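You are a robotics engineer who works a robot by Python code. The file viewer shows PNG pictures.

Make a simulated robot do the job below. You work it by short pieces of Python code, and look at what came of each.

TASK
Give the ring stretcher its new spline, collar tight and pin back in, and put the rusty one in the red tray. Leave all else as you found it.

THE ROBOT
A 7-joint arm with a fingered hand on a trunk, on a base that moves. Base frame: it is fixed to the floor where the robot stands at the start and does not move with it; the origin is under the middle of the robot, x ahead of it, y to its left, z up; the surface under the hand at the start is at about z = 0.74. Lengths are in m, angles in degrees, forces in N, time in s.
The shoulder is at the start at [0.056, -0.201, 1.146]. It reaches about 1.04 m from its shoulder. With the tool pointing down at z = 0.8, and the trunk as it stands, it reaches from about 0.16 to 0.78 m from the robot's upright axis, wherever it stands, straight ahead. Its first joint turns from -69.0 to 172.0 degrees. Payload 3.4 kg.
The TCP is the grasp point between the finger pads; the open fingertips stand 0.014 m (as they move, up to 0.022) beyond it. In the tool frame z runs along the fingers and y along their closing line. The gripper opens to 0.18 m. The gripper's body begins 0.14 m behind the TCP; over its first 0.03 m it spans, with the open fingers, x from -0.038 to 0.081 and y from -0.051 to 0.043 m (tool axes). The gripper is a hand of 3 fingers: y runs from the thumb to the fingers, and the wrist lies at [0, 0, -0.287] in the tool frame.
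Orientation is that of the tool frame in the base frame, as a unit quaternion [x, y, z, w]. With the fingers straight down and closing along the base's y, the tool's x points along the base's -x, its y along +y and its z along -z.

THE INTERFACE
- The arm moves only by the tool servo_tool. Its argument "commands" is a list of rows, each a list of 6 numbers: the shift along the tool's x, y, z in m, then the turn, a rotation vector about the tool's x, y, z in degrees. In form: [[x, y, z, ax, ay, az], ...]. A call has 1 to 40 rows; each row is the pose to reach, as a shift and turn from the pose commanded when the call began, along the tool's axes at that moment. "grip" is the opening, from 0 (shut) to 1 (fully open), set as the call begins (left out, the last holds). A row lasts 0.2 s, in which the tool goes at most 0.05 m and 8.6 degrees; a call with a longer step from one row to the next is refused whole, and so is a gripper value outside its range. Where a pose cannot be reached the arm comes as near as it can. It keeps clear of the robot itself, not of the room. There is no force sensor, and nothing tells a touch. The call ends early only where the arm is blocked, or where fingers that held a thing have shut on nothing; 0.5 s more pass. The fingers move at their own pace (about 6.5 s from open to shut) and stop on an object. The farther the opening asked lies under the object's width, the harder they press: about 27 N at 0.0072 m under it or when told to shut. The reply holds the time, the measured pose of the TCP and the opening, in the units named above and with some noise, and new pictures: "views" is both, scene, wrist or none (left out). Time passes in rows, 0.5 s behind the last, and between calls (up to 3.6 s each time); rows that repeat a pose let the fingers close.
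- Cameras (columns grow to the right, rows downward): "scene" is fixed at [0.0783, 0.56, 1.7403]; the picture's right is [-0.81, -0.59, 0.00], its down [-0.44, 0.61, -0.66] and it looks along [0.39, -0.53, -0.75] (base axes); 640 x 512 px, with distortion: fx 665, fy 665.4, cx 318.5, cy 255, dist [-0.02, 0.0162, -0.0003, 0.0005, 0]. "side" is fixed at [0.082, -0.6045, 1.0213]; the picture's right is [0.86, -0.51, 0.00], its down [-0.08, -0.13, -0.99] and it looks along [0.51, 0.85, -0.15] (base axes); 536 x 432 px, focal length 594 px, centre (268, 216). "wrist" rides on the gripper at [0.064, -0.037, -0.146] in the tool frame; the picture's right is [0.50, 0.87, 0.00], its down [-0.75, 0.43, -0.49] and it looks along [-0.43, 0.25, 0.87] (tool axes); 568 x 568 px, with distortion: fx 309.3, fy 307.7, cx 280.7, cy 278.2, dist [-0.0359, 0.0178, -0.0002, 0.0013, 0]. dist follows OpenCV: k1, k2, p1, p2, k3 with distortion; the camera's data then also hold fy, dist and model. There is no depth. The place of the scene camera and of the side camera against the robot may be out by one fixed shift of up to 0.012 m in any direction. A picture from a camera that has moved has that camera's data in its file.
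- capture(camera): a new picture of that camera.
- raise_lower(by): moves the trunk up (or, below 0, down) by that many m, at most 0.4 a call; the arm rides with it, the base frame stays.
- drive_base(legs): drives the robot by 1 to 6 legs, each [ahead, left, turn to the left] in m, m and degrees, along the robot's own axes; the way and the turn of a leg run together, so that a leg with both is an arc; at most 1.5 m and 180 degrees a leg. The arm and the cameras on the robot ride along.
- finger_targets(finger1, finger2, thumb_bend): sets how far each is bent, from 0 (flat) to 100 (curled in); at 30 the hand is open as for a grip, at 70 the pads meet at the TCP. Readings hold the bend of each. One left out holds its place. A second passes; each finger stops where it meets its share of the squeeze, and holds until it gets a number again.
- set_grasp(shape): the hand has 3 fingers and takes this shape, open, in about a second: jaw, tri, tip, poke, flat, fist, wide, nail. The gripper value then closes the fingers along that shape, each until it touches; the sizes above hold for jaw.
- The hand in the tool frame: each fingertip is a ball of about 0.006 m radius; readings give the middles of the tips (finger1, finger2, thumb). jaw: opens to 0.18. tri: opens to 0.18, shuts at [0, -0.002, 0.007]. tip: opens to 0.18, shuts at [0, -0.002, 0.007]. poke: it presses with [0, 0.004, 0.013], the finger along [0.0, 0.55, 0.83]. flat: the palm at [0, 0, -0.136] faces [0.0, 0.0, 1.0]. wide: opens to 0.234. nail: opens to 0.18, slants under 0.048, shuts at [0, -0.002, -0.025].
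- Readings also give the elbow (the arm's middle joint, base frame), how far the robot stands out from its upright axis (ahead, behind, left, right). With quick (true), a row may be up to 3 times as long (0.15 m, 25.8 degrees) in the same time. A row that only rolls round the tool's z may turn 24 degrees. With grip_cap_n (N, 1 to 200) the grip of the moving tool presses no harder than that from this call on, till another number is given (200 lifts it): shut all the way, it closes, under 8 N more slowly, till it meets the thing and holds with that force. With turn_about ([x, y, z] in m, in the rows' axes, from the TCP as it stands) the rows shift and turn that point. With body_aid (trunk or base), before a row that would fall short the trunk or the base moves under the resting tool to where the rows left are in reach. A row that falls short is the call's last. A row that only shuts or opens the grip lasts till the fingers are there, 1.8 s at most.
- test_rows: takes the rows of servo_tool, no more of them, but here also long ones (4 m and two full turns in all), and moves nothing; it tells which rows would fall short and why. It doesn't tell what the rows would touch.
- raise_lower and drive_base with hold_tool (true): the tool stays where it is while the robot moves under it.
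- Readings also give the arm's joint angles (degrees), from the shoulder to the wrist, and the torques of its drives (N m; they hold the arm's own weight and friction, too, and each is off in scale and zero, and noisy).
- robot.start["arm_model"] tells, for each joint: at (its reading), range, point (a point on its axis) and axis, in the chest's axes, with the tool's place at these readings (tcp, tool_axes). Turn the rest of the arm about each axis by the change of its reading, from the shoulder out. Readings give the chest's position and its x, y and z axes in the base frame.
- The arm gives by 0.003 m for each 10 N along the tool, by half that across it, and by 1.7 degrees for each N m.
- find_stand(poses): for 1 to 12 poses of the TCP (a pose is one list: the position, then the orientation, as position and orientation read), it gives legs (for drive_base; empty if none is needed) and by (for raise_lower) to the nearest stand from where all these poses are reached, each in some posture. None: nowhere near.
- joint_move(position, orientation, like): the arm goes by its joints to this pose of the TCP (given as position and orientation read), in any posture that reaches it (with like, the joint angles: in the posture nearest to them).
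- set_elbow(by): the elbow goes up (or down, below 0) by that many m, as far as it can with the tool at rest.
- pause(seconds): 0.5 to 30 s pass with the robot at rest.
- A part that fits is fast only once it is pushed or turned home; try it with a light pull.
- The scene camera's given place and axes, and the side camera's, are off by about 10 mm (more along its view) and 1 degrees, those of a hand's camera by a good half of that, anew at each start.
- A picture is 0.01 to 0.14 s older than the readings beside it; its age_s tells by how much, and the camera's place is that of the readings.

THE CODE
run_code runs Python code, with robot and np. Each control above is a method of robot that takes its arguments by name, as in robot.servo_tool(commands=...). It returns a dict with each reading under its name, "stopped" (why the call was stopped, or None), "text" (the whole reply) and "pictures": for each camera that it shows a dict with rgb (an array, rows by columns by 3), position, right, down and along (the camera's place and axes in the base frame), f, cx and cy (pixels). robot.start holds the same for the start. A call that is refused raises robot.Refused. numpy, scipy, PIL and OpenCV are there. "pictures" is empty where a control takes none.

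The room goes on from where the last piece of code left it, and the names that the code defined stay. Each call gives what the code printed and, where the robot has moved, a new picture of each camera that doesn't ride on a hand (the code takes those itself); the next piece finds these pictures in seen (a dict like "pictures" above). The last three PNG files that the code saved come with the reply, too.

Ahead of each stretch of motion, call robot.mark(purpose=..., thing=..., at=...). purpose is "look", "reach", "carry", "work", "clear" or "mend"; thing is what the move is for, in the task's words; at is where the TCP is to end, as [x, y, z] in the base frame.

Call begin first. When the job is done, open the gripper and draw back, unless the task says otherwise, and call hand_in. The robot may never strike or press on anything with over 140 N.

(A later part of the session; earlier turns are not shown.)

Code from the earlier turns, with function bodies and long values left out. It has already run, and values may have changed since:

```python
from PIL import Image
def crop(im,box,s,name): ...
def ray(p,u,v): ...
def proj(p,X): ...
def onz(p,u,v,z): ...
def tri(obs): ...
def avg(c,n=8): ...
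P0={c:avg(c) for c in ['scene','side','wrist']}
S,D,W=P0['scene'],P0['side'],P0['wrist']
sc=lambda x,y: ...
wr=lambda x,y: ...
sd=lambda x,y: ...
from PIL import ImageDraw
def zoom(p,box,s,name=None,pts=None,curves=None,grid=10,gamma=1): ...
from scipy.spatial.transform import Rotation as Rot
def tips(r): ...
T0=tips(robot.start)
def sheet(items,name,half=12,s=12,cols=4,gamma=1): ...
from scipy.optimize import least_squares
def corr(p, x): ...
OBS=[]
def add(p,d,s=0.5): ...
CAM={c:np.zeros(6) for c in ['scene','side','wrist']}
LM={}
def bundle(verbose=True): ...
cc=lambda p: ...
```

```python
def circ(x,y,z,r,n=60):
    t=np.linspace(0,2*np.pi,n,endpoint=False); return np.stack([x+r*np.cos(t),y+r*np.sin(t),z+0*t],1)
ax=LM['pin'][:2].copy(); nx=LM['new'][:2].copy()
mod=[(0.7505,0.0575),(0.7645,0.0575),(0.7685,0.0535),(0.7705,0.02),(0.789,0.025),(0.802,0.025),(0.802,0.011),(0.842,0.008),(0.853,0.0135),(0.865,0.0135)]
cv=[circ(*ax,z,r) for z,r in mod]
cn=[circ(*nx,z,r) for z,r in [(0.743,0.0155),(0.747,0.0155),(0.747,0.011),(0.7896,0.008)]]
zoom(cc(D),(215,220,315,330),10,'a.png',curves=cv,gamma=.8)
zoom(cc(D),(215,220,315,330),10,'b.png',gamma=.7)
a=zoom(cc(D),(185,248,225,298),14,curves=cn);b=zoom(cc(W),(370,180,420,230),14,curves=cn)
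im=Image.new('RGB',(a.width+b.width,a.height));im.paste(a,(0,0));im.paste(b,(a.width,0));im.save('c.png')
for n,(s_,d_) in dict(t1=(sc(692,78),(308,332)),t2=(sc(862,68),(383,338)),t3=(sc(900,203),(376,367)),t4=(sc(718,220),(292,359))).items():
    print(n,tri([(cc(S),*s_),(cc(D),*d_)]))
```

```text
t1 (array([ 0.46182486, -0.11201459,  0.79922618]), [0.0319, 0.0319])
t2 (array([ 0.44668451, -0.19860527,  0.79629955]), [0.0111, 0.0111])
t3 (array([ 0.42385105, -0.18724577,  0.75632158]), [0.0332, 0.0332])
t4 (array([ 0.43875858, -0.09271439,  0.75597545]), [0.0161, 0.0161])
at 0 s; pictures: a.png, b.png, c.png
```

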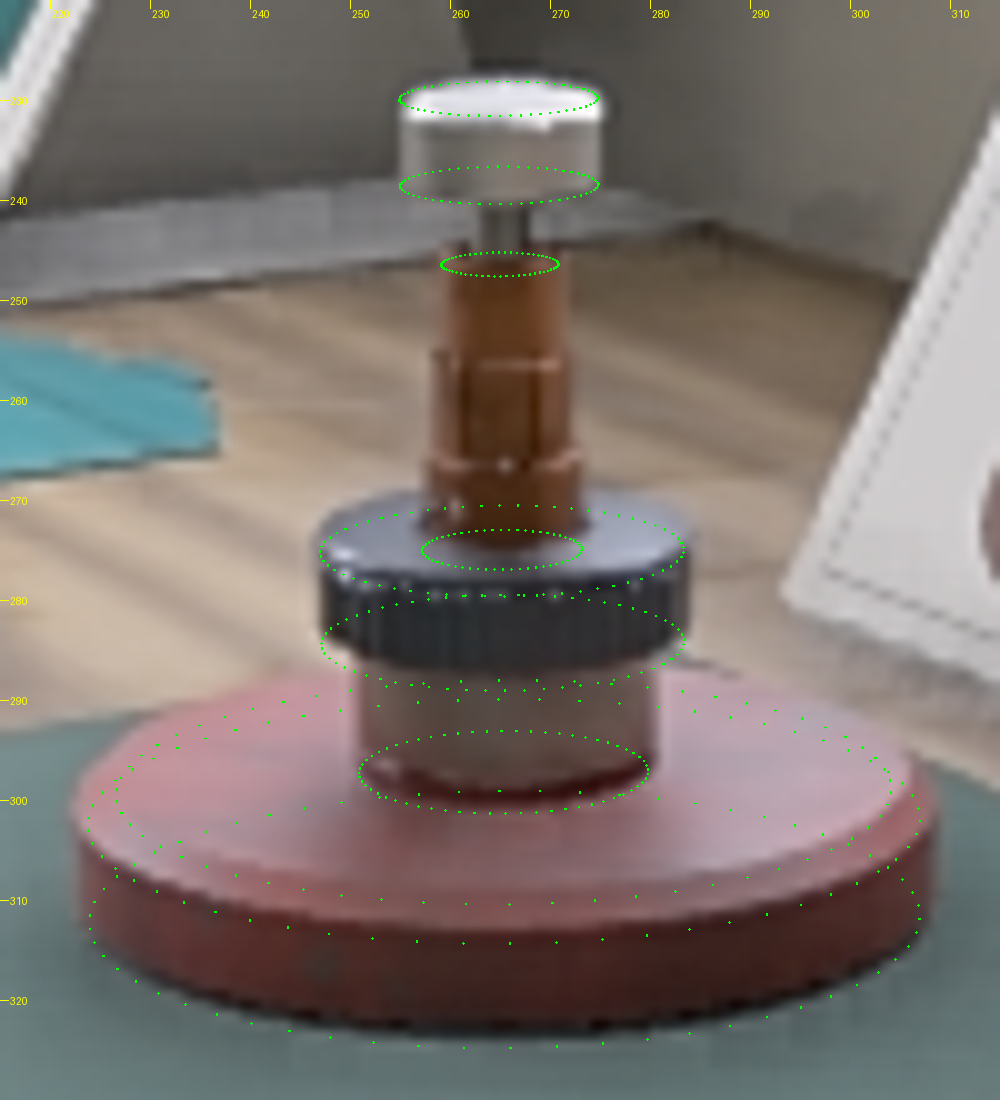

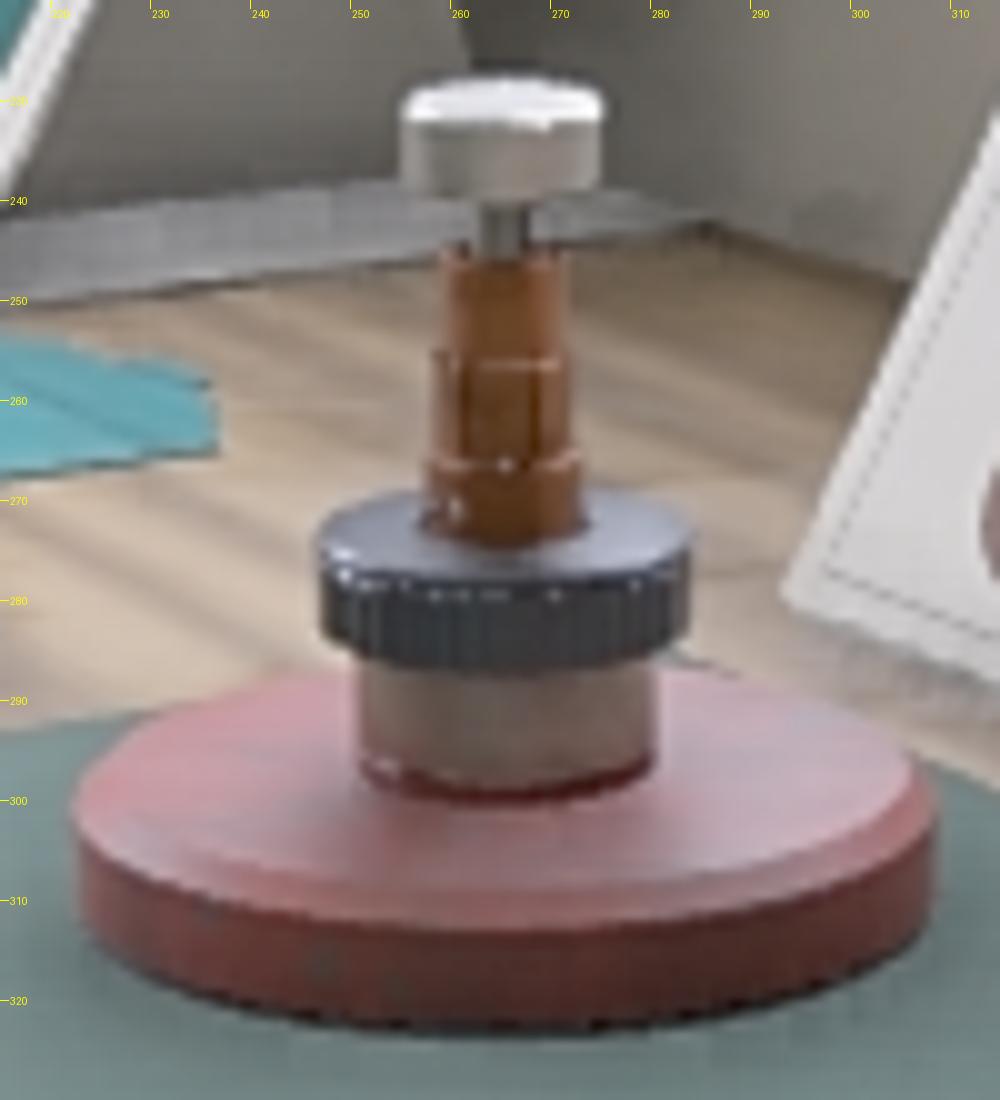

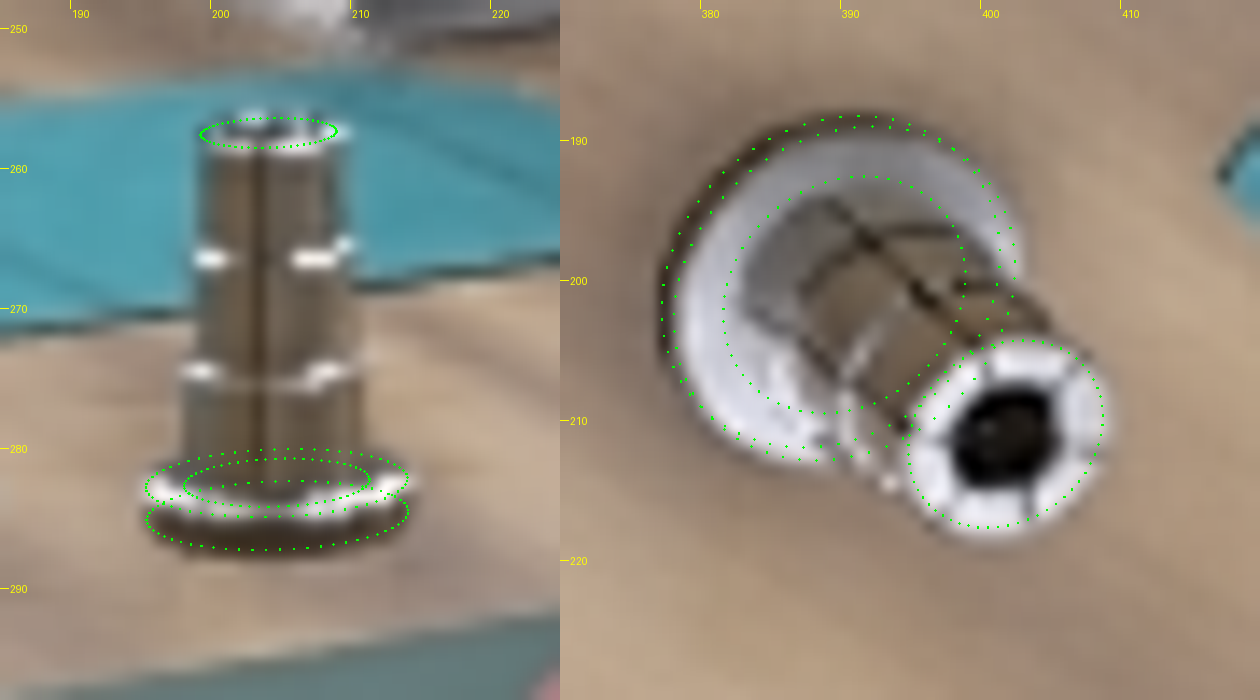

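```python
R0=Rot.from_quat([0,1,0,0])
def RY(yaw): return Rot.from_euler('z',yaw,degrees=True)*R0
CMD={'p':np.array(robot.start['position'],float),'R':Rot.from_quat(robot.start['orientation']),'yaw':0.0}
LOG=[]
def rows_for(poses):
    out=[]
    for p,yaw in poses:
        d=CMD['R'].inv().apply(np.array(p)-CMD['p'])
        rv=(CMD['R'].inv()*RY(yaw)).as_rotvec(degrees=True)
        out.append([float(v) for v in list(d)+list(rv)])
    return out
def show(r):
    R=Rot.from_quat(r['orientation']); z=R.apply([0,0,1]); y=R.apply([0,1,0])
    print('t',r['t'],'stop',r['stopped'],'pos',r['position'],'err mm',np.round((np.array(r['position'])-CMD['p'])*1000,1),'yaw',round(np.degrees(np.arctan2(-y[0],y[1])),1),'cmd',round(CMD['yaw'],1),'tilt',np.round(np.degrees(z[:2]),2),'w',r['grip_width'])
    print('   q',r['joint angles'],'tau',r['joint torques'],'tips',r['fingertips'])
def go(poses,quiet=False,**kw):
    r=robot.servo_tool(commands=rows_for(poses),**kw)
    CMD['p']=np.array(poses[-1][0],float); CMD['yaw']=poses[-1][1]; CMD['R']=RY(CMD['yaw'])
    LOG.append(r)
    if r['stopped']: print('STOPPED',r['text'])
    if not quiet: show(r)
    return r
def path(wps,yaw=None,n=None,v=0.12,blend=0.02,w=35,yawspan=(0,1)):
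    # rounded polyline from the commanded place through wps, eased in and out
    pts=[CMD['p']]+[np.array(q,float) for q in wps]; dense=[pts[0]]
    for i in range(1,len(pts)-1):
        a,b,c=pts[i-1],pts[i],pts[i+1]; la,lc=np.linalg.norm(a-b),np.linalg.norm(c-b)
        p0=b+(a-b)/la*min(blend,la/2); p2=b+(c-b)/lc*min(blend,lc/2)
        for t in np.linspace(0,1,12): dense.append((1-t)**2*p0+2*t*(1-t)*b+t*t*p2)
    dense.append(pts[-1]); dense=np.array(dense)
    s=np.r_[0,np.cumsum(np.linalg.norm(np.diff(dense,axis=0),axis=1))]+np.arange(len(dense))*1e-12
    y0=CMD['yaw']; yaw=y0 if yaw is None else yaw
    if n is None: n=int(min(40,max(2,np.ceil(s[-1]*1.34/(v*0.2)),np.ceil(abs(yaw-y0)*1.34/(w*0.2)/(yawspan[1]-yawspan[0])))))
    def ease(t,a=0.25):
        t=np.clip(t,0,1); vm=1/(1-a)
        return vm*t*t/(2*a) if t<a else (1-vm*(1-t)**2/(2*a) if t>1-a else vm*(t-a/2))
    out=[]
    for k in range(1,n+1):
        e=ease(k/n); ey=ease((k/n-yawspan[0])/(yawspan[1]-yawspan[0]))
        out.append((np.array([np.interp(e*s[-1],s,dense[:,j]) for j in range(3)]),y0+(yaw-y0)*ey))
    return out
def look(cams=('scene','side','wrist'),n=6):
    out={}; rs=[]
    for c in cams:
        rr=[robot.capture(camera=c) for i in range(n)]; rs+=rr
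        ims=[r['pictures'][c] for r in rr]
        p=dict(ims[-1]); p['rgb']=np.clip(np.mean([i['rgb'].astype(float) for i in ims],0)+.5,0,255).astype(np.uint8)
        for k in ['position','right','down','along']: p[k]=np.mean([i[k] for i in ims],0)
        p['cam']=c; out[c]=p
    if 'position' in rs[0]:
        out['position']=np.mean([r['position'] for r in rs],0)
        out['orientation']=Rot.from_quat([r['orientation'] for r in rs]).mean().as_quat()
        out['fingertips']=np.mean([r['fingertips'] for r in rs],0)
        out['tau']=np.mean([r['joint torques'] for r in rs],0)
    return out
G=lambda w: w/0.18
print(robot.capture(camera='side')['text'])
for tgt in [([*ax,0.90],0),([*ax,0.95],0),([*nx,0.95],0),([*nx,0.77],0),([0.42,-0.15,0.78],0),([*ax,0.81],-160),([*ax,0.81],160)]:
    print(robot.test_rows(commands=rows_for([tgt]))['text'][:300])
```

```text
taken
every row is in reach
fingertips at the last pose, as now bent (base frame): [[0.401, 0.119, 0.894], [0.567, 0.119, 0.894], [0.484, -0.025, 0.894]]
every row is in reach
fingertips at the last pose, as now bent (base frame): [[0.401, 0.119, 0.944], [0.567, 0.119, 0.944], [0.484, -0.025, 0.944]]
every row is in reach
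fingertips at the last pose, as now bent (base frame): [[0.4, 0.315, 0.944], [0.566, 0.315, 0.944], [0.483, 0.171, 0.944]]
every row is in reach
fingertips at the last pose, as now bent (base frame): [[0.4, 0.314, 0.764], [0.566, 0.314, 0.764], [0.483, 0.17, 0.764]]
every row is in reach
fingertips at the last pose, as now bent (base frame): [[0.336, -0.101, 0.774], [0.502, -0.101, 0.774], [0.419, -0.245, 0.774]]
every row is in reach
fingertips at the last pose, as now bent (base frame): [[0.579, 0.054, 0.804], [0.423, -0.003, 0.804], [0.451, 0.161, 0.804]]
every row is in reach
fingertips at the last pose, as now bent (base frame): [[0.546, -0.003, 0.804], [0.39, 0.054, 0.804], [0.517, 0.161, 0.804]]
at 0 s; pictures: scene, side
```

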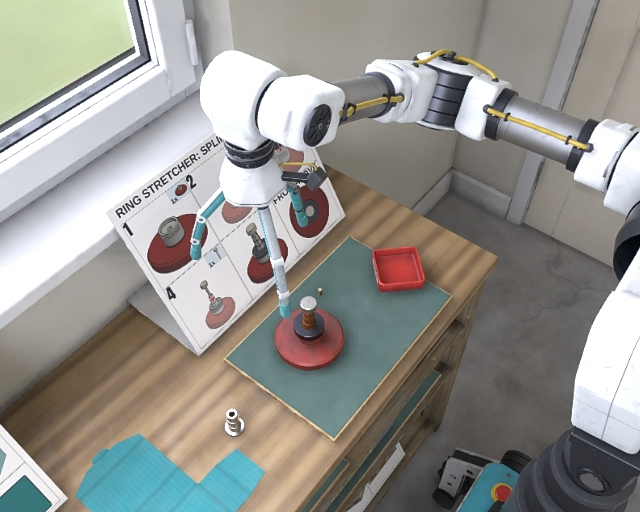

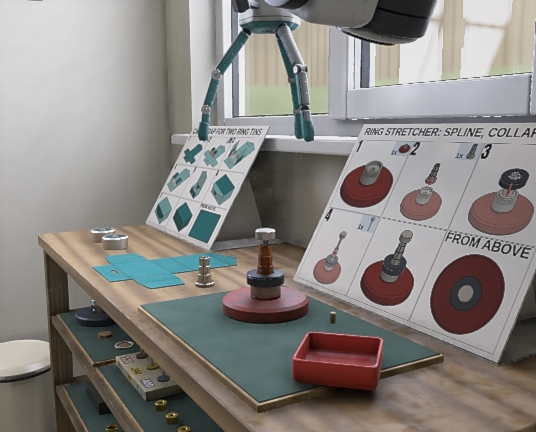

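```python
robot.mark(purpose='reach',thing='pin',at=[float(ax[0]),float(ax[1]),0.864])
r=go(path([[*ax,0.92],[*ax,0.864]],n=21,blend=0.04),grip=G(0.05))
L1=look()
print({k:v for k,v in L1.items() if k not in P0})
T1=tips(r)
zoom(cc(L1['side']),(205,170,325,290),8,'a.png',pts=T1,gamma=.8)
zoom(cc(L1['wrist']),(0,0,568,568),2,'b.png',pts=np.vstack([T1]+[LM[k] for k in LM]),grid=20)
zoom(cc(L1['scene']),(250,250,370,370),8,'c.png',pts=T1)
```

```text
t 5.3 stop None pos [0.4833, 0.0693, 0.8654] err mm [-1.6  0.1  1.4] yaw -0.0 cmd 0.0 tilt [-0.11  0.11] w 0.0489
   q [92.6, 18.5, -84.4, 116.5, 88.1, -95.7, 7.8] tau [27.52, 0.33, 12.47, 1.13, -0.71, -0.13, 0.19] tips [[0.0271, 0.0162, 0.0077], [-0.0265, 0.0166, 0.0085], [0.0003, -0.0319, 0.0075]]
{}
at 5 s; pictures: scene, side, a.png, b.png, c.png
```

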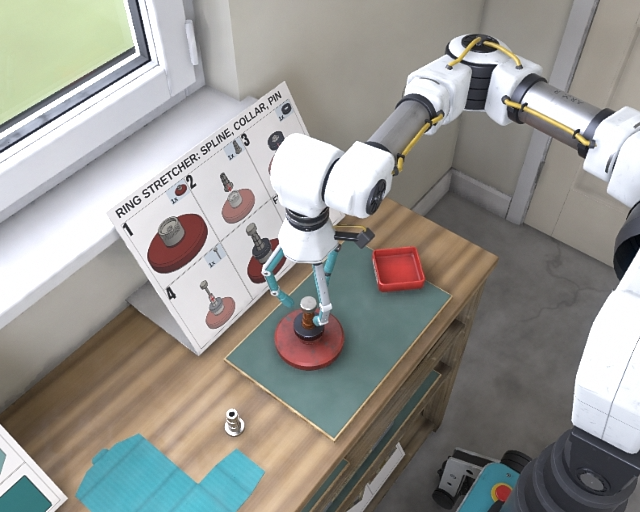

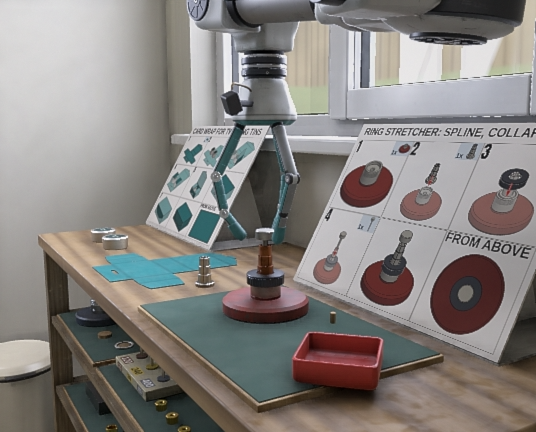

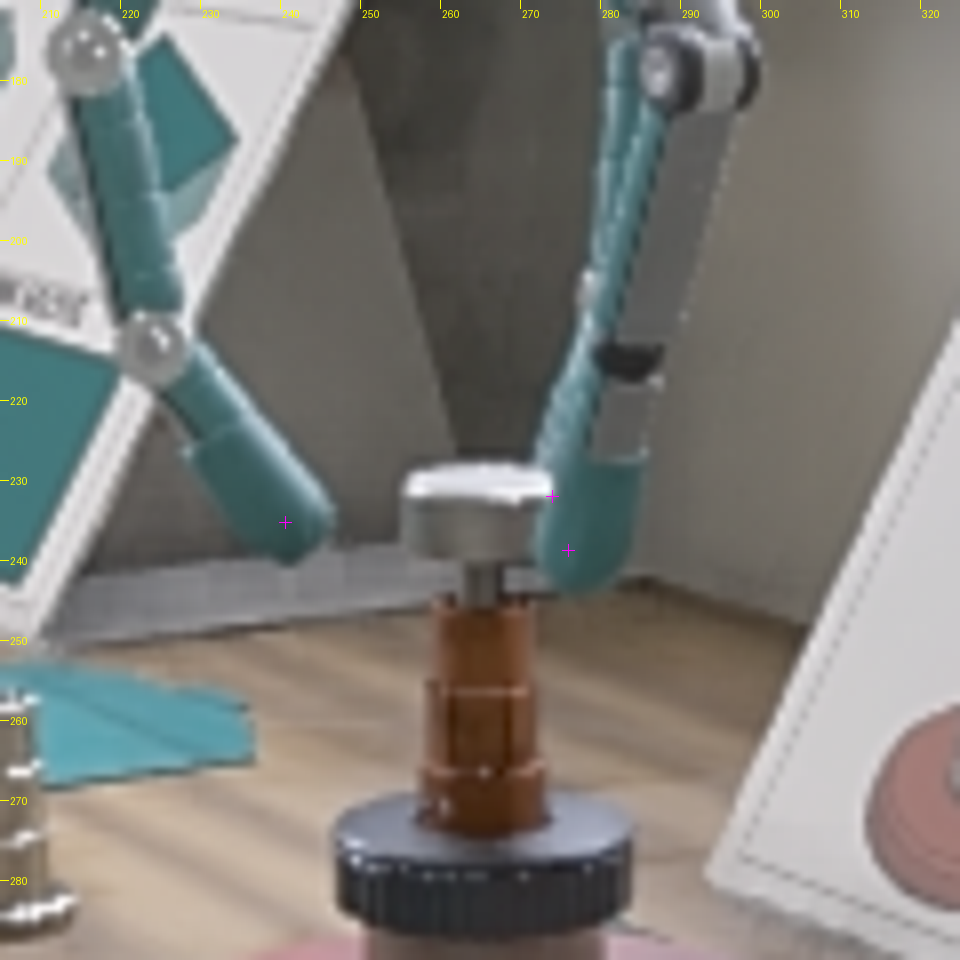

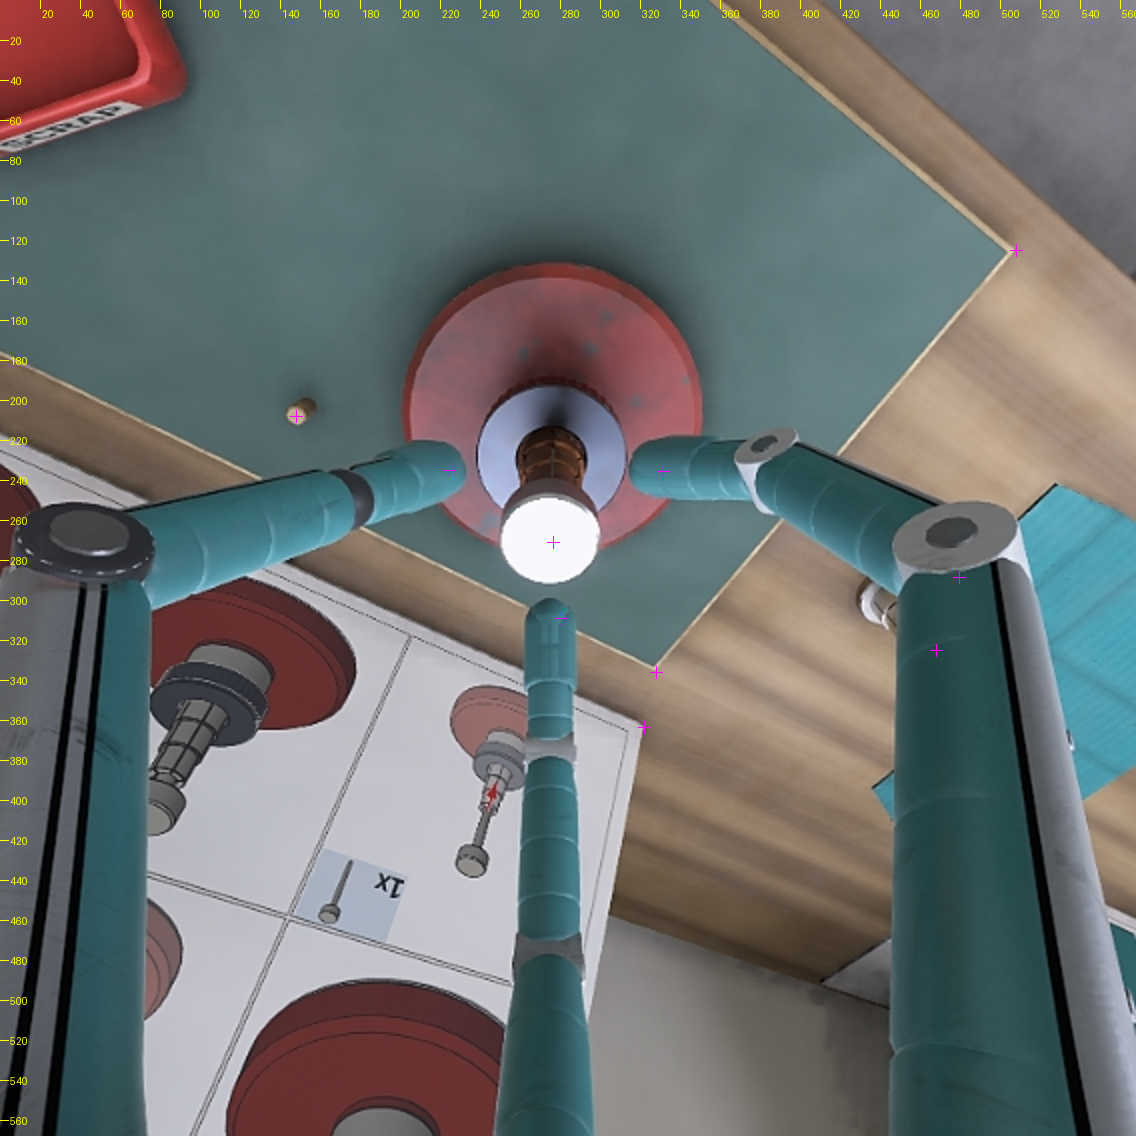

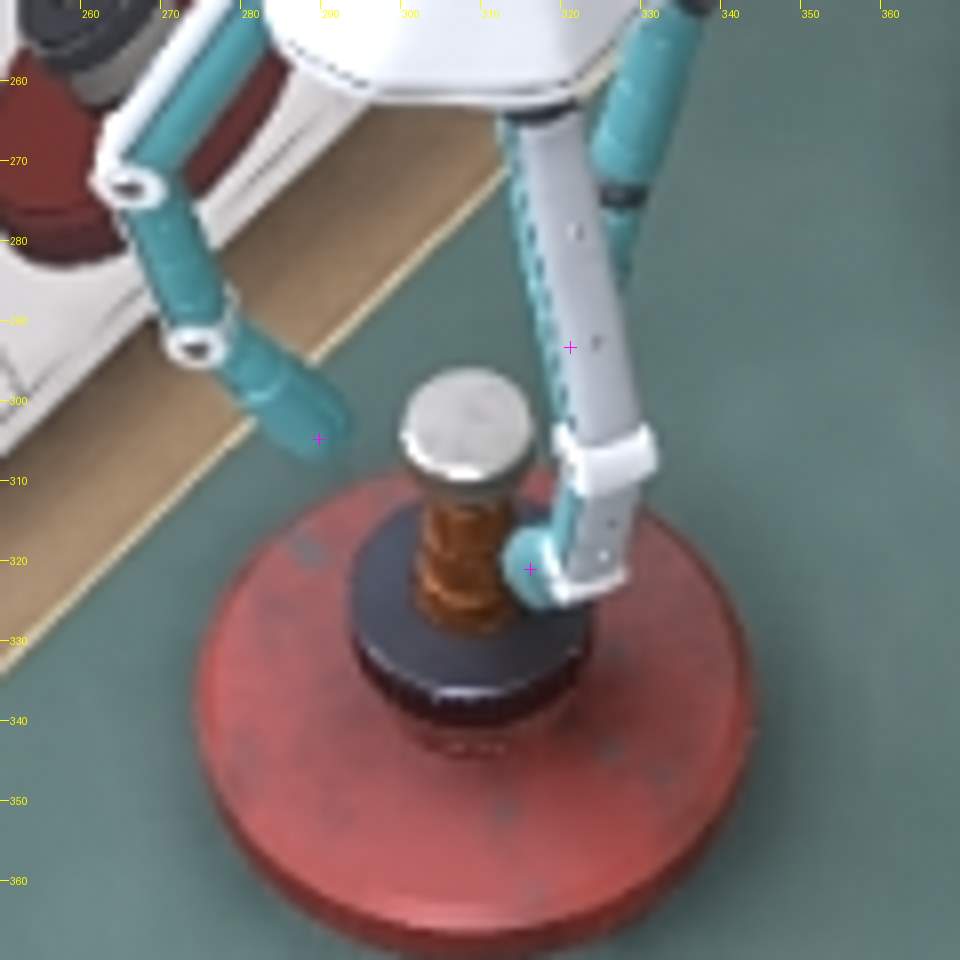

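```python
ps=[robot.capture(camera='wrist')['pictures']['wrist'] for i in range(8)]
print(np.array([np.r_[p['position'],p['along']] for p in ps]))
print(W['position'],W['along'],W['right'],W['down'])
W1=L1['wrist']
def pv(p,k,r=None): return (p,*proj(cc(p),LM[k] if isinstance(k,str) else k)[0],r)
sheet([pv(W1,k) for k in ['A','B','peg','cBL']],'a.png')
zoom(cc(W1),(215,205,335,325),9,'b.png',pts=T1,curves=[circ(*ax,0.865,0.0135),circ(*ax,0.853,0.014)])
zoom(cc(W),(205,80,285,160),12,'c.png',curves=[circ(*ax,0.865,0.0135),circ(*ax,0.853,0.014),circ(*ax,0.805,0.025)])
```

```text
[[ 0.4196  0.0308  1.0104  0.424   0.2476 -0.8711]
 [ 0.4196  0.0308  1.0104  0.424   0.2476 -0.8711]
 [ 0.4196  0.0308  1.0104  0.424   0.2476 -0.8711]
 [ 0.4196  0.0308  1.0104  0.424   0.2476 -0.8711]
 [ 0.4196  0.0308  1.0104  0.424   0.2476 -0.8711]
 [ 0.4196  0.0308  1.0104  0.424   0.2476 -0.8711]
 [ 0.4196  0.0308  1.0104  0.424   0.2476 -0.8711]
 [ 0.4196  0.0308  1.0104  0.424   0.2476 -0.8711]]
[0.4622 0.0868 1.1422] [ 0.4258  0.2462 -0.8706] [-5.002e-01  8.659e-01  3.000e-04] [0.754  0.4354 0.4919]
at 5 s; pictures: a.png, b.png, c.png
```

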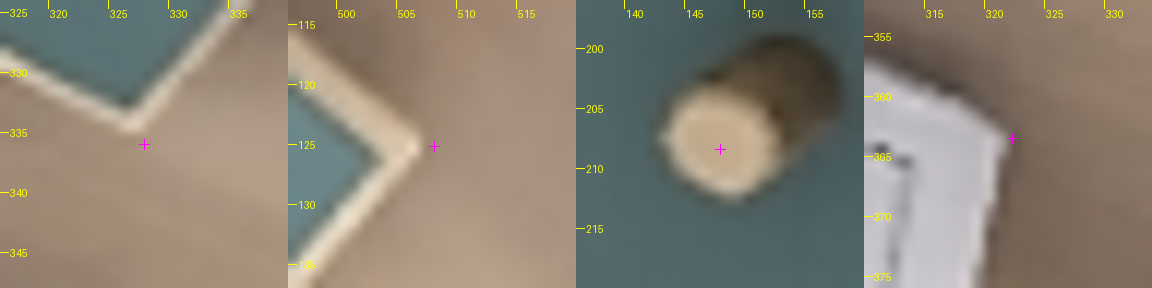

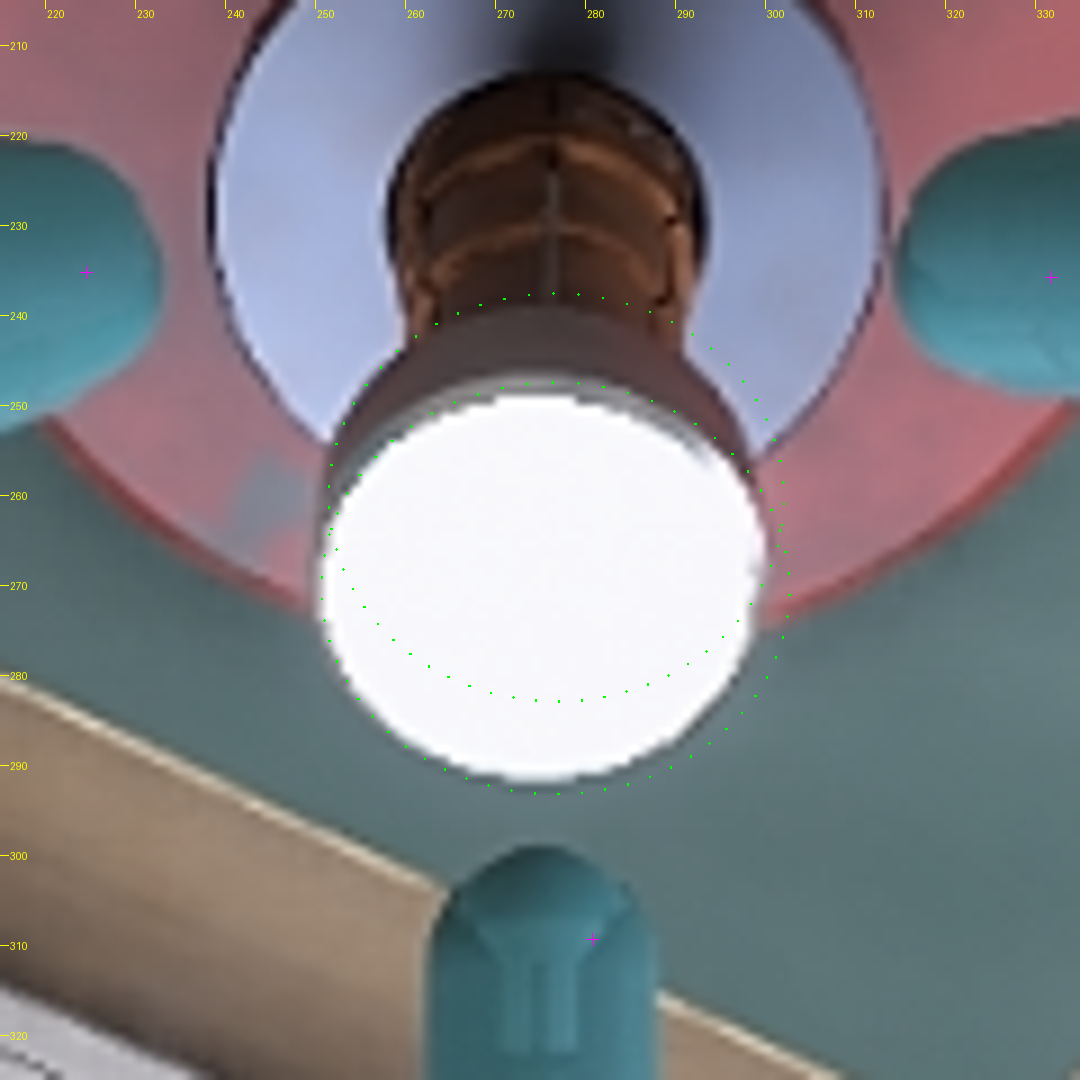

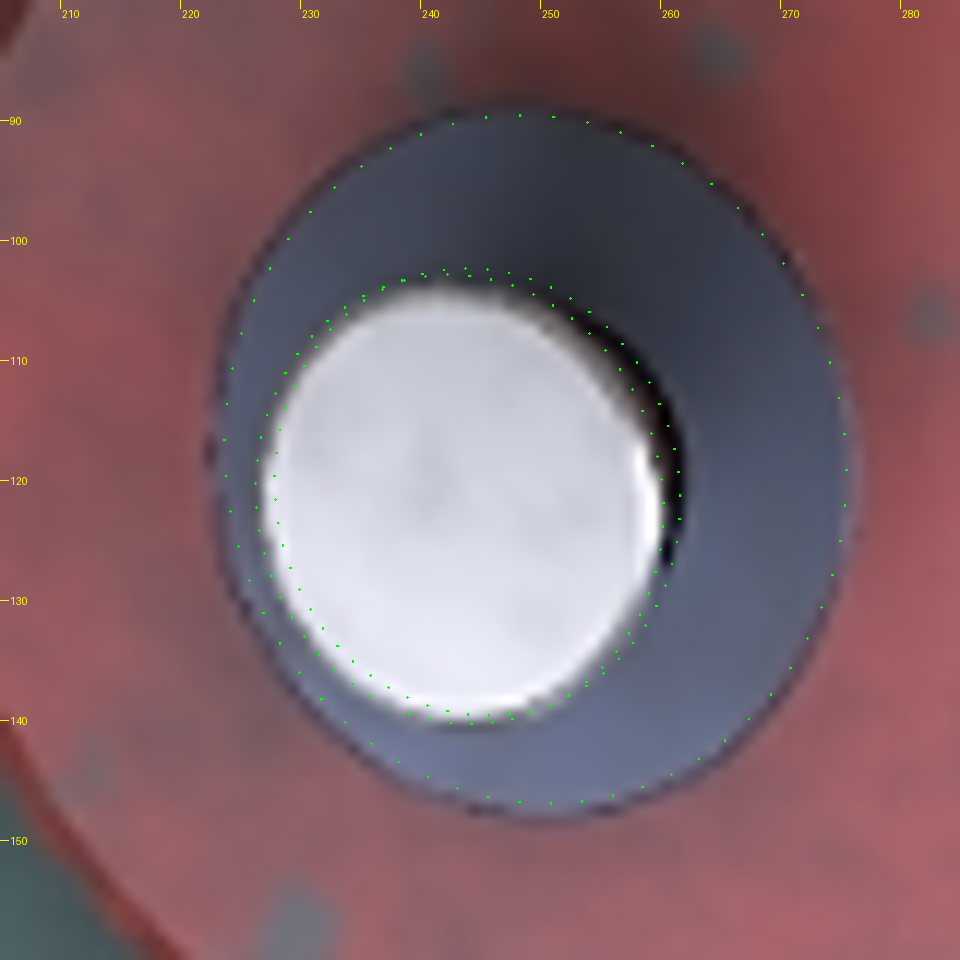

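```python
MC=R0.inv().as_matrix()@np.stack([[-0.5,0.8660254,0],[0.8660254*0.8706,0.5*0.8706,0.49199],[0.8660254*0.49199,0.5*0.49199,-0.8706]],1)
PC=np.array([0.064,-0.037,-0.146])
def tcp_of(p):
    M=np.stack([p['right'],p['down'],p['along']],1)
    R=Rot.from_matrix(M@MC.T); return np.array(p['position'])-R.apply(PC),R
def tool2w(p,X):
    t,R=tcp_of(p); return t+R.apply(X)
def w2tool(p,X):
    t,R=tcp_of(p); return R.inv().apply(np.array(X)-t)
print(tcp_of(W1)[0],tcp_of(W)[0])
ft=np.array([[0.0272,0.0158,0.0077],[-0.0272,0.0158,0.0077],[0,-0.0316,0.0077]])
for X,uv in zip(tool2w(W1,ft),[(325.7,233),(221.8,234),(274.9,308.8)]): OBS.append((W1,X,*uv,1.0))
add(W1,dict(A=(327.2,335.2),B=(507.4,125.2),peg=(148,207.9),cBL=(321.9,363.2),pin=(275.1,269.9)),0.7)
OBS.append((L1['side'],T1[0],241.6,235.3,.8));OBS.append((L1['side'],T1[2],277.2,239,.8))
OBS.append((L1['scene'],T1[1],290,303.6,.8))
bundle()
print(w2tool(W1,onz(cc(W1),275.1,269.9,LM['pin'][2])))
```

```text
[0.48324772 0.06808031 0.86431733] [0.52615686 0.12383994 0.99619122]
cost 511.59495505988946 71
scene [-5.1 -5.   7.3] [-1.43 -0.97 -0.77]
side [  2.5  17.6 -11.2] [-0.09  0.1   0.41]
wrist [ 3.3 -1.6  1.4] [ 0.05 -0.01  0.36]
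A [0.5802 0.186  0.7491] [0.9 0.8 0.9]
B [0.3411 0.1907 0.7491] [0.8 0.9 0.9]
C [ 0.3341 -0.1686  0.7491] [1.1 1.1 0.9]
D [ 0.5732 -0.1733  0.7491] [1.2 1.1 0.9]
cBL [0.6206 0.2061 0.7448] [1.1 1.1 1.1]
cBR [ 0.612  -0.2149  0.7453] [1.7 1.4 1.2]
cTL [0.7665 0.2026 1.0079] [1.4 1.1 0.9]
new [0.483  0.2664 0.7893] [0.9 0.9 1.1]
peg [ 0.5316 -0.023   0.7647] [0.8 0.7 1. ]
pin [0.4842 0.0693 0.8646] [0.5 0.5 0.8]
t1 [0.4573 0.291  0.7422] [1.1 1.3 1.4]
res scene [0.44318637 0.171      0.98976641] [-0.2 -1.2]
res scene [0.60968643 0.1711     0.98963341] [1.3 0.1]
res wrist [0.51043724 0.08388111 0.85658205] [53.8 74. ]
res wrist [0.48320932 0.03649715 0.85654862] [-53.1 -74.7]
[-0.00102407  0.0009793  -0.00032164]
at 5 s; pictures: none, as the robot has not moved
```

```python
for i,o in enumerate(OBS):
    if o[0] is W1 and not isinstance(o[1],str):
        if o[2]==221.8: OBS[i]=(W1,o[1],274.9,308.8,1.0)
        elif o[2]==274.9: OBS[i]=(W1,o[1],221.8,234,1.0)
bundle()
print(w2tool(W1,onz(cc(W1),275.1,269.9,LM['pin'][2])))
print(onz(cc(W1),275.6,228,0.8045),onz(cc(W),249.3,118.2,0.8045))
```

```text
cost 15.836472995073304 71
scene [-5.6 -5.2  9.1] [-1.46 -0.95 -0.78]
side [  2.4  17.7 -10.1] [-0.09  0.11  0.42]
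wrist [ 3.5 -1.4  2.2] [ 0.11 -0.03  0.36]
A [0.5802 0.1858 0.749 ] [0.9 0.8 0.9]
B [0.3414 0.1906 0.749 ] [0.8 0.9 0.9]
C [ 0.3343 -0.1681  0.749 ] [1.  1.1 0.9]
D [ 0.5731 -0.1729  0.749 ] [1.1 1.  0.9]
cBL [0.6204 0.2059 0.7446] [1.1 1.  1.1]
cBR [ 0.6119 -0.2145  0.7452] [1.6 1.3 1.2]
cTL [0.7661 0.2025 1.0073] [1.3 1.  0.8]
new [0.4832 0.2662 0.7892] [0.9 0.9 1.1]
peg [ 0.5315 -0.0227  0.7646] [0.7 0.6 0.9]
pin [0.4843 0.0695 0.8644] [0.5 0.4 0.8]
t1 [0.4574 0.2908 0.7422] [1.  1.3 1.4]
res scene [0.44318637 0.171      0.98976641] [-0.2 -1.3]
[-1.06857119e-03  1.13613920e-03 -7.75308582e-05]
[0.48325961 0.06832246 0.8045    ] [0.48345581 0.06892791 0.8045    ]
at 5 s; pictures: none, as the robot has not moved
```

```python
p=CMD['p']+[0.0008,0.0006,0.001]
r=go([(p,0)]*7,grip=0,grip_cap_n=12)
L2=look(('side','wrist'))
print(tcp_of(L2['wrist'])[0])
def pair(name,*ims):
    im=Image.new('RGB',(sum(a.width for a in ims),max(a.height for a in ims)));x=0
    for a in ims: im.paste(a,(x,0)); x+=a.width
    im.save(name)
pair('a.png',zoom(cc(L2['side']),(225,200,305,290),8,gamma=.8),zoom(cc(L2['wrist']),(225,200,325,310),6.5))
```

```text
t 7.0 stop None pos [0.4856, 0.0707, 0.8663] err mm [-0.1  0.9  1.3] yaw -0.0 cmd 0 tilt [-0.11  0.11] w 0.0233
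   q [92.6, 18.3, -84.3, 116.2, 88.2, -95.8, 7.6] tau [26.79, 0.5, 12.41, 0.63, -0.79, -0.06, 0.12] tips [[0.0145, 0.0094, 0.0068], [-0.0145, 0.0077, 0.0071], [-0.0001, -0.017, 0.0074]]
[0.4841948  0.07077259 0.86498706]
at 7 s; pictures: scene, side, a.png
```

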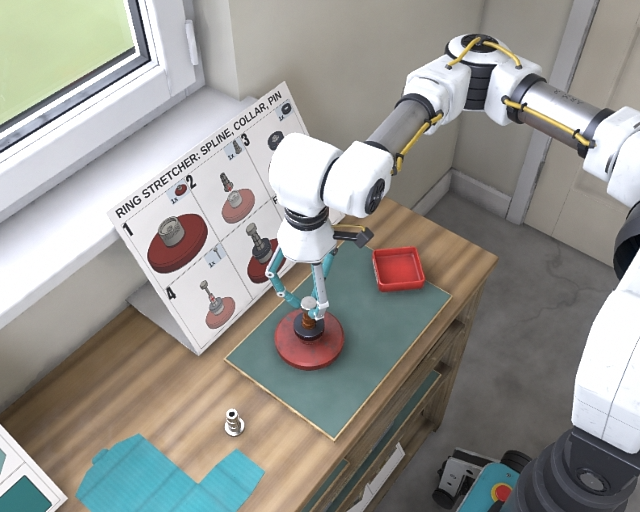

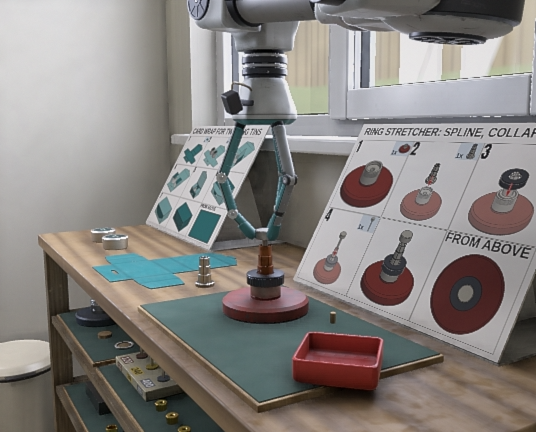

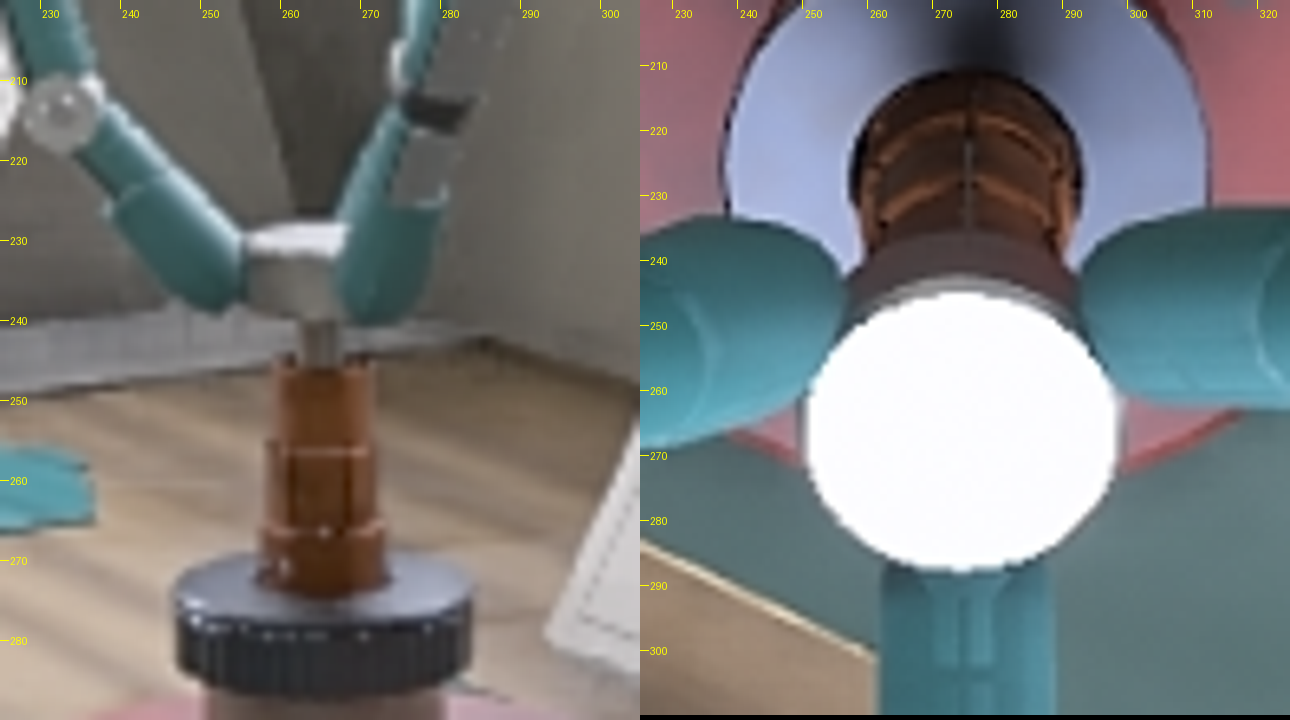

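```python
PIN_GRASP=CMD['p'].copy()
robot.mark(purpose='work',thing='pin',at=[float(v) for v in PIN_GRASP+[0,0,0.09]])
r=go(path([PIN_GRASP+[0,0,0.09]],n=12))
L3=look(('side','wrist'))
print(tcp_of(L3['wrist'])[0])
pair('a.png',zoom(cc(L3['side']),(230,145,300,275),8,gamma=.8),zoom(cc(L3['wrist']),(235,170,315,300),8))
```

```text
t 9.9 stop None pos [0.4849, 0.0717, 0.956] err mm [-0.8  1.9  1. ] yaw -0.0 cmd 0.0 tilt [-0.11  0.11] w 0.0232
   q [103.2, 17.5, -80.9, 113.9, 100.0, -97.6, 7.6] tau [27.49, 1.47, 12.58, -1.23, -0.78, 0.03, 0.07] tips [[0.0145, 0.0094, 0.0068], [-0.0139, 0.01, 0.0065], [-0.0001, -0.017, 0.0074]]
[0.48345019 0.07121158 0.95471905]
at 10 s; pictures: scene, side, a.png
```

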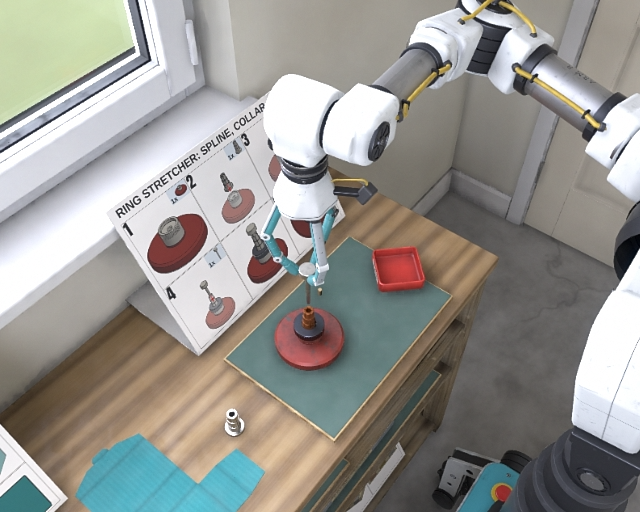

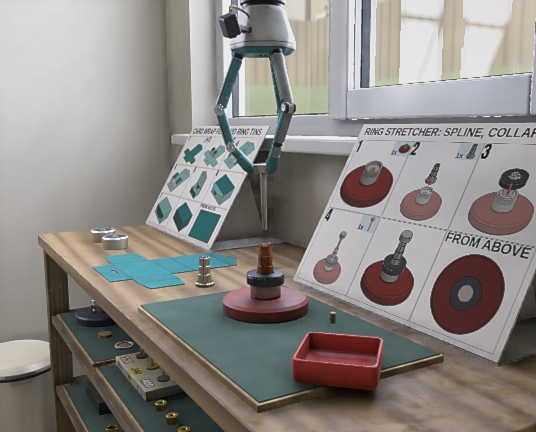

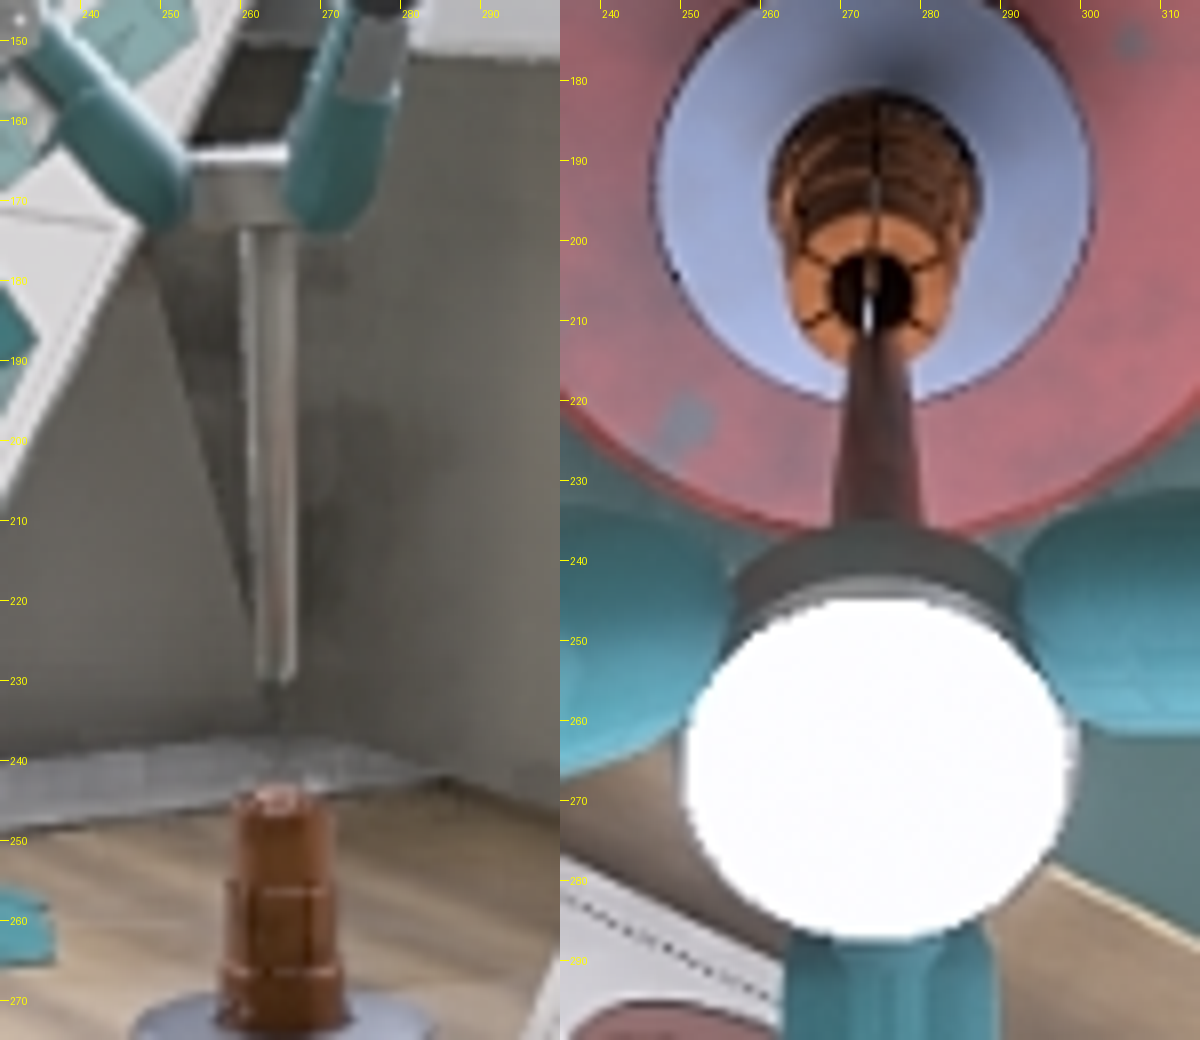

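```python
def stretch(p,box,lo=1,hi=99):
    q=dict(p); im=p['rgb'].astype(float); a,b=np.percentile(im[box[1]:box[3],box[0]:box[2]],[lo,hi])
    q['rgb']=np.clip((im-a)/(b-a)*255,0,255).astype(np.uint8); return q
b1=(252,218,278,252);b2=(260,190,290,224)
pair('a.png',zoom(stretch(cc(L3['side']),b1),b1,22,grid=5),zoom(cc(L3['wrist']),b2,22,grid=5,gamma=.6))
def on_axis(p,u,v,xy):
    o,d=ray(p,u,v); t=((np.array(xy)-o[:2])@d[:2])/(d[:2]@d[:2]); return o+t*d
D3=cc(L3['side']);W3=cc(L3['wrist'])
for uv in [(263.4,173),(264.4,230),(264.5,235),(264.9,244.8)]: print(on_axis(D3,*uv,[0.4838,0.0692]))
print(onz(W3,274,206.4,0.8435),onz(W3,274.2,194,0.8045))
```

```text
[0.4828776  0.06974474 0.942339  ]
[0.48351052 0.06937132 0.86458307]
[0.48358132 0.06932945 0.85765308]
[0.48396077 0.06910471 0.84401597]
[0.48407868 0.06960454 0.8435    ] [0.48364654 0.06893027 0.8045    ]
at 10 s; pictures: a.png
```

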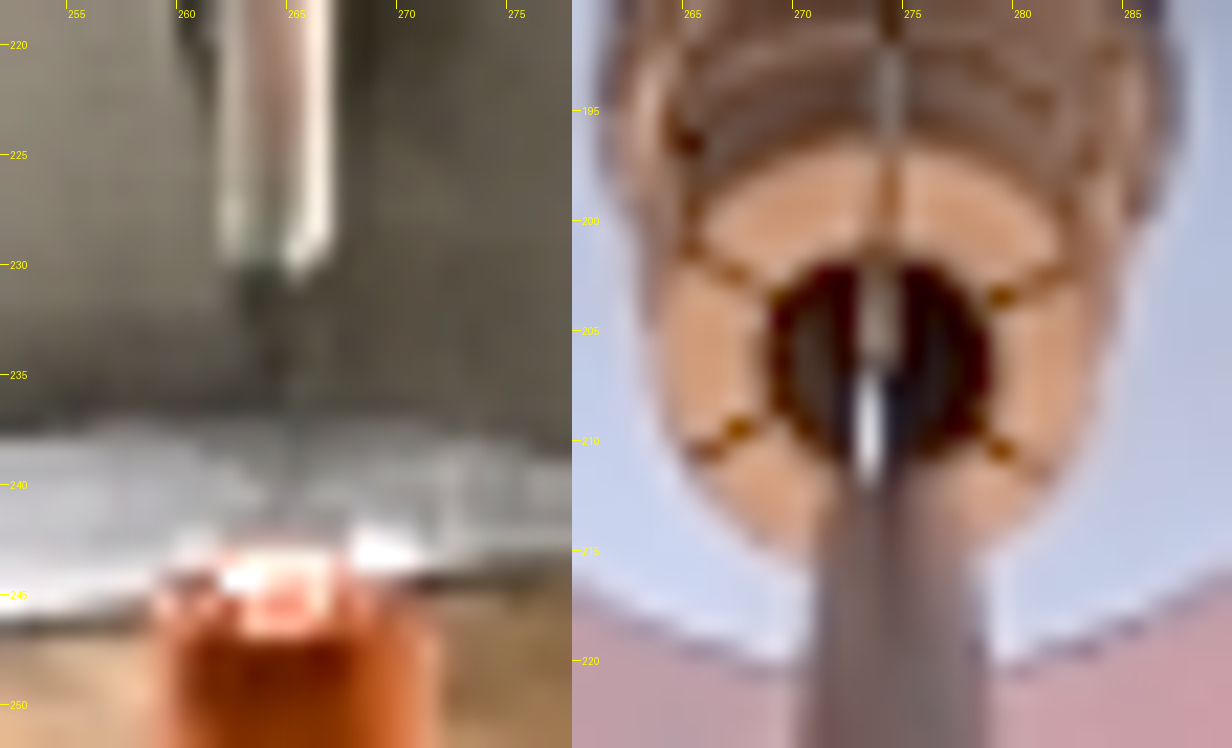

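```python
nx=LM['new'][:2].copy(); ax=np.array([0.4837,0.0690])
t=nx+[0.0019,0.0003]
robot.mark(purpose='carry',thing='pin',at=[float(nx[0]),float(nx[1]),0.851])
c=CMD['p']
r=go(path([c+[0,0,0.02],[t[0],t[1],0.945],[t[0],t[1],0.908]],v=0.14,blend=0.02))
L4=look()
print(tcp_of(L4['wrist'])[0])
b1=(187,215,222,295);b2=(255,175,295,245);b3=(215,365,255,440)
pair('a.png',zoom(cc(L4['side']),b1,12,grid=5),zoom(cc(L4['wrist']),b2,13,grid=5,gamma=.7),zoom(cc(L4['scene']),b3,12,grid=5))
```

```text
t 12.7 stop None pos [0.4842, 0.2689, 0.909] err mm [-0.9  2.4  1. ] yaw -0.0 cmd 0.0 tilt [0.   0.11] w 0.0244
   q [101.0, -11.3, -85.9, 85.4, 93.4, -93.5, 7.0] tau [26.89, 1.74, 12.34, 0.53, -0.85, 0.08, 0.16] tips [[0.0143, 0.0081, 0.0071], [-0.0142, 0.0086, 0.007], [0.0003, -0.0175, 0.0056]]
[0.48453768 0.27002252 0.90874929]
at 13 s; pictures: scene, side, a.png
```

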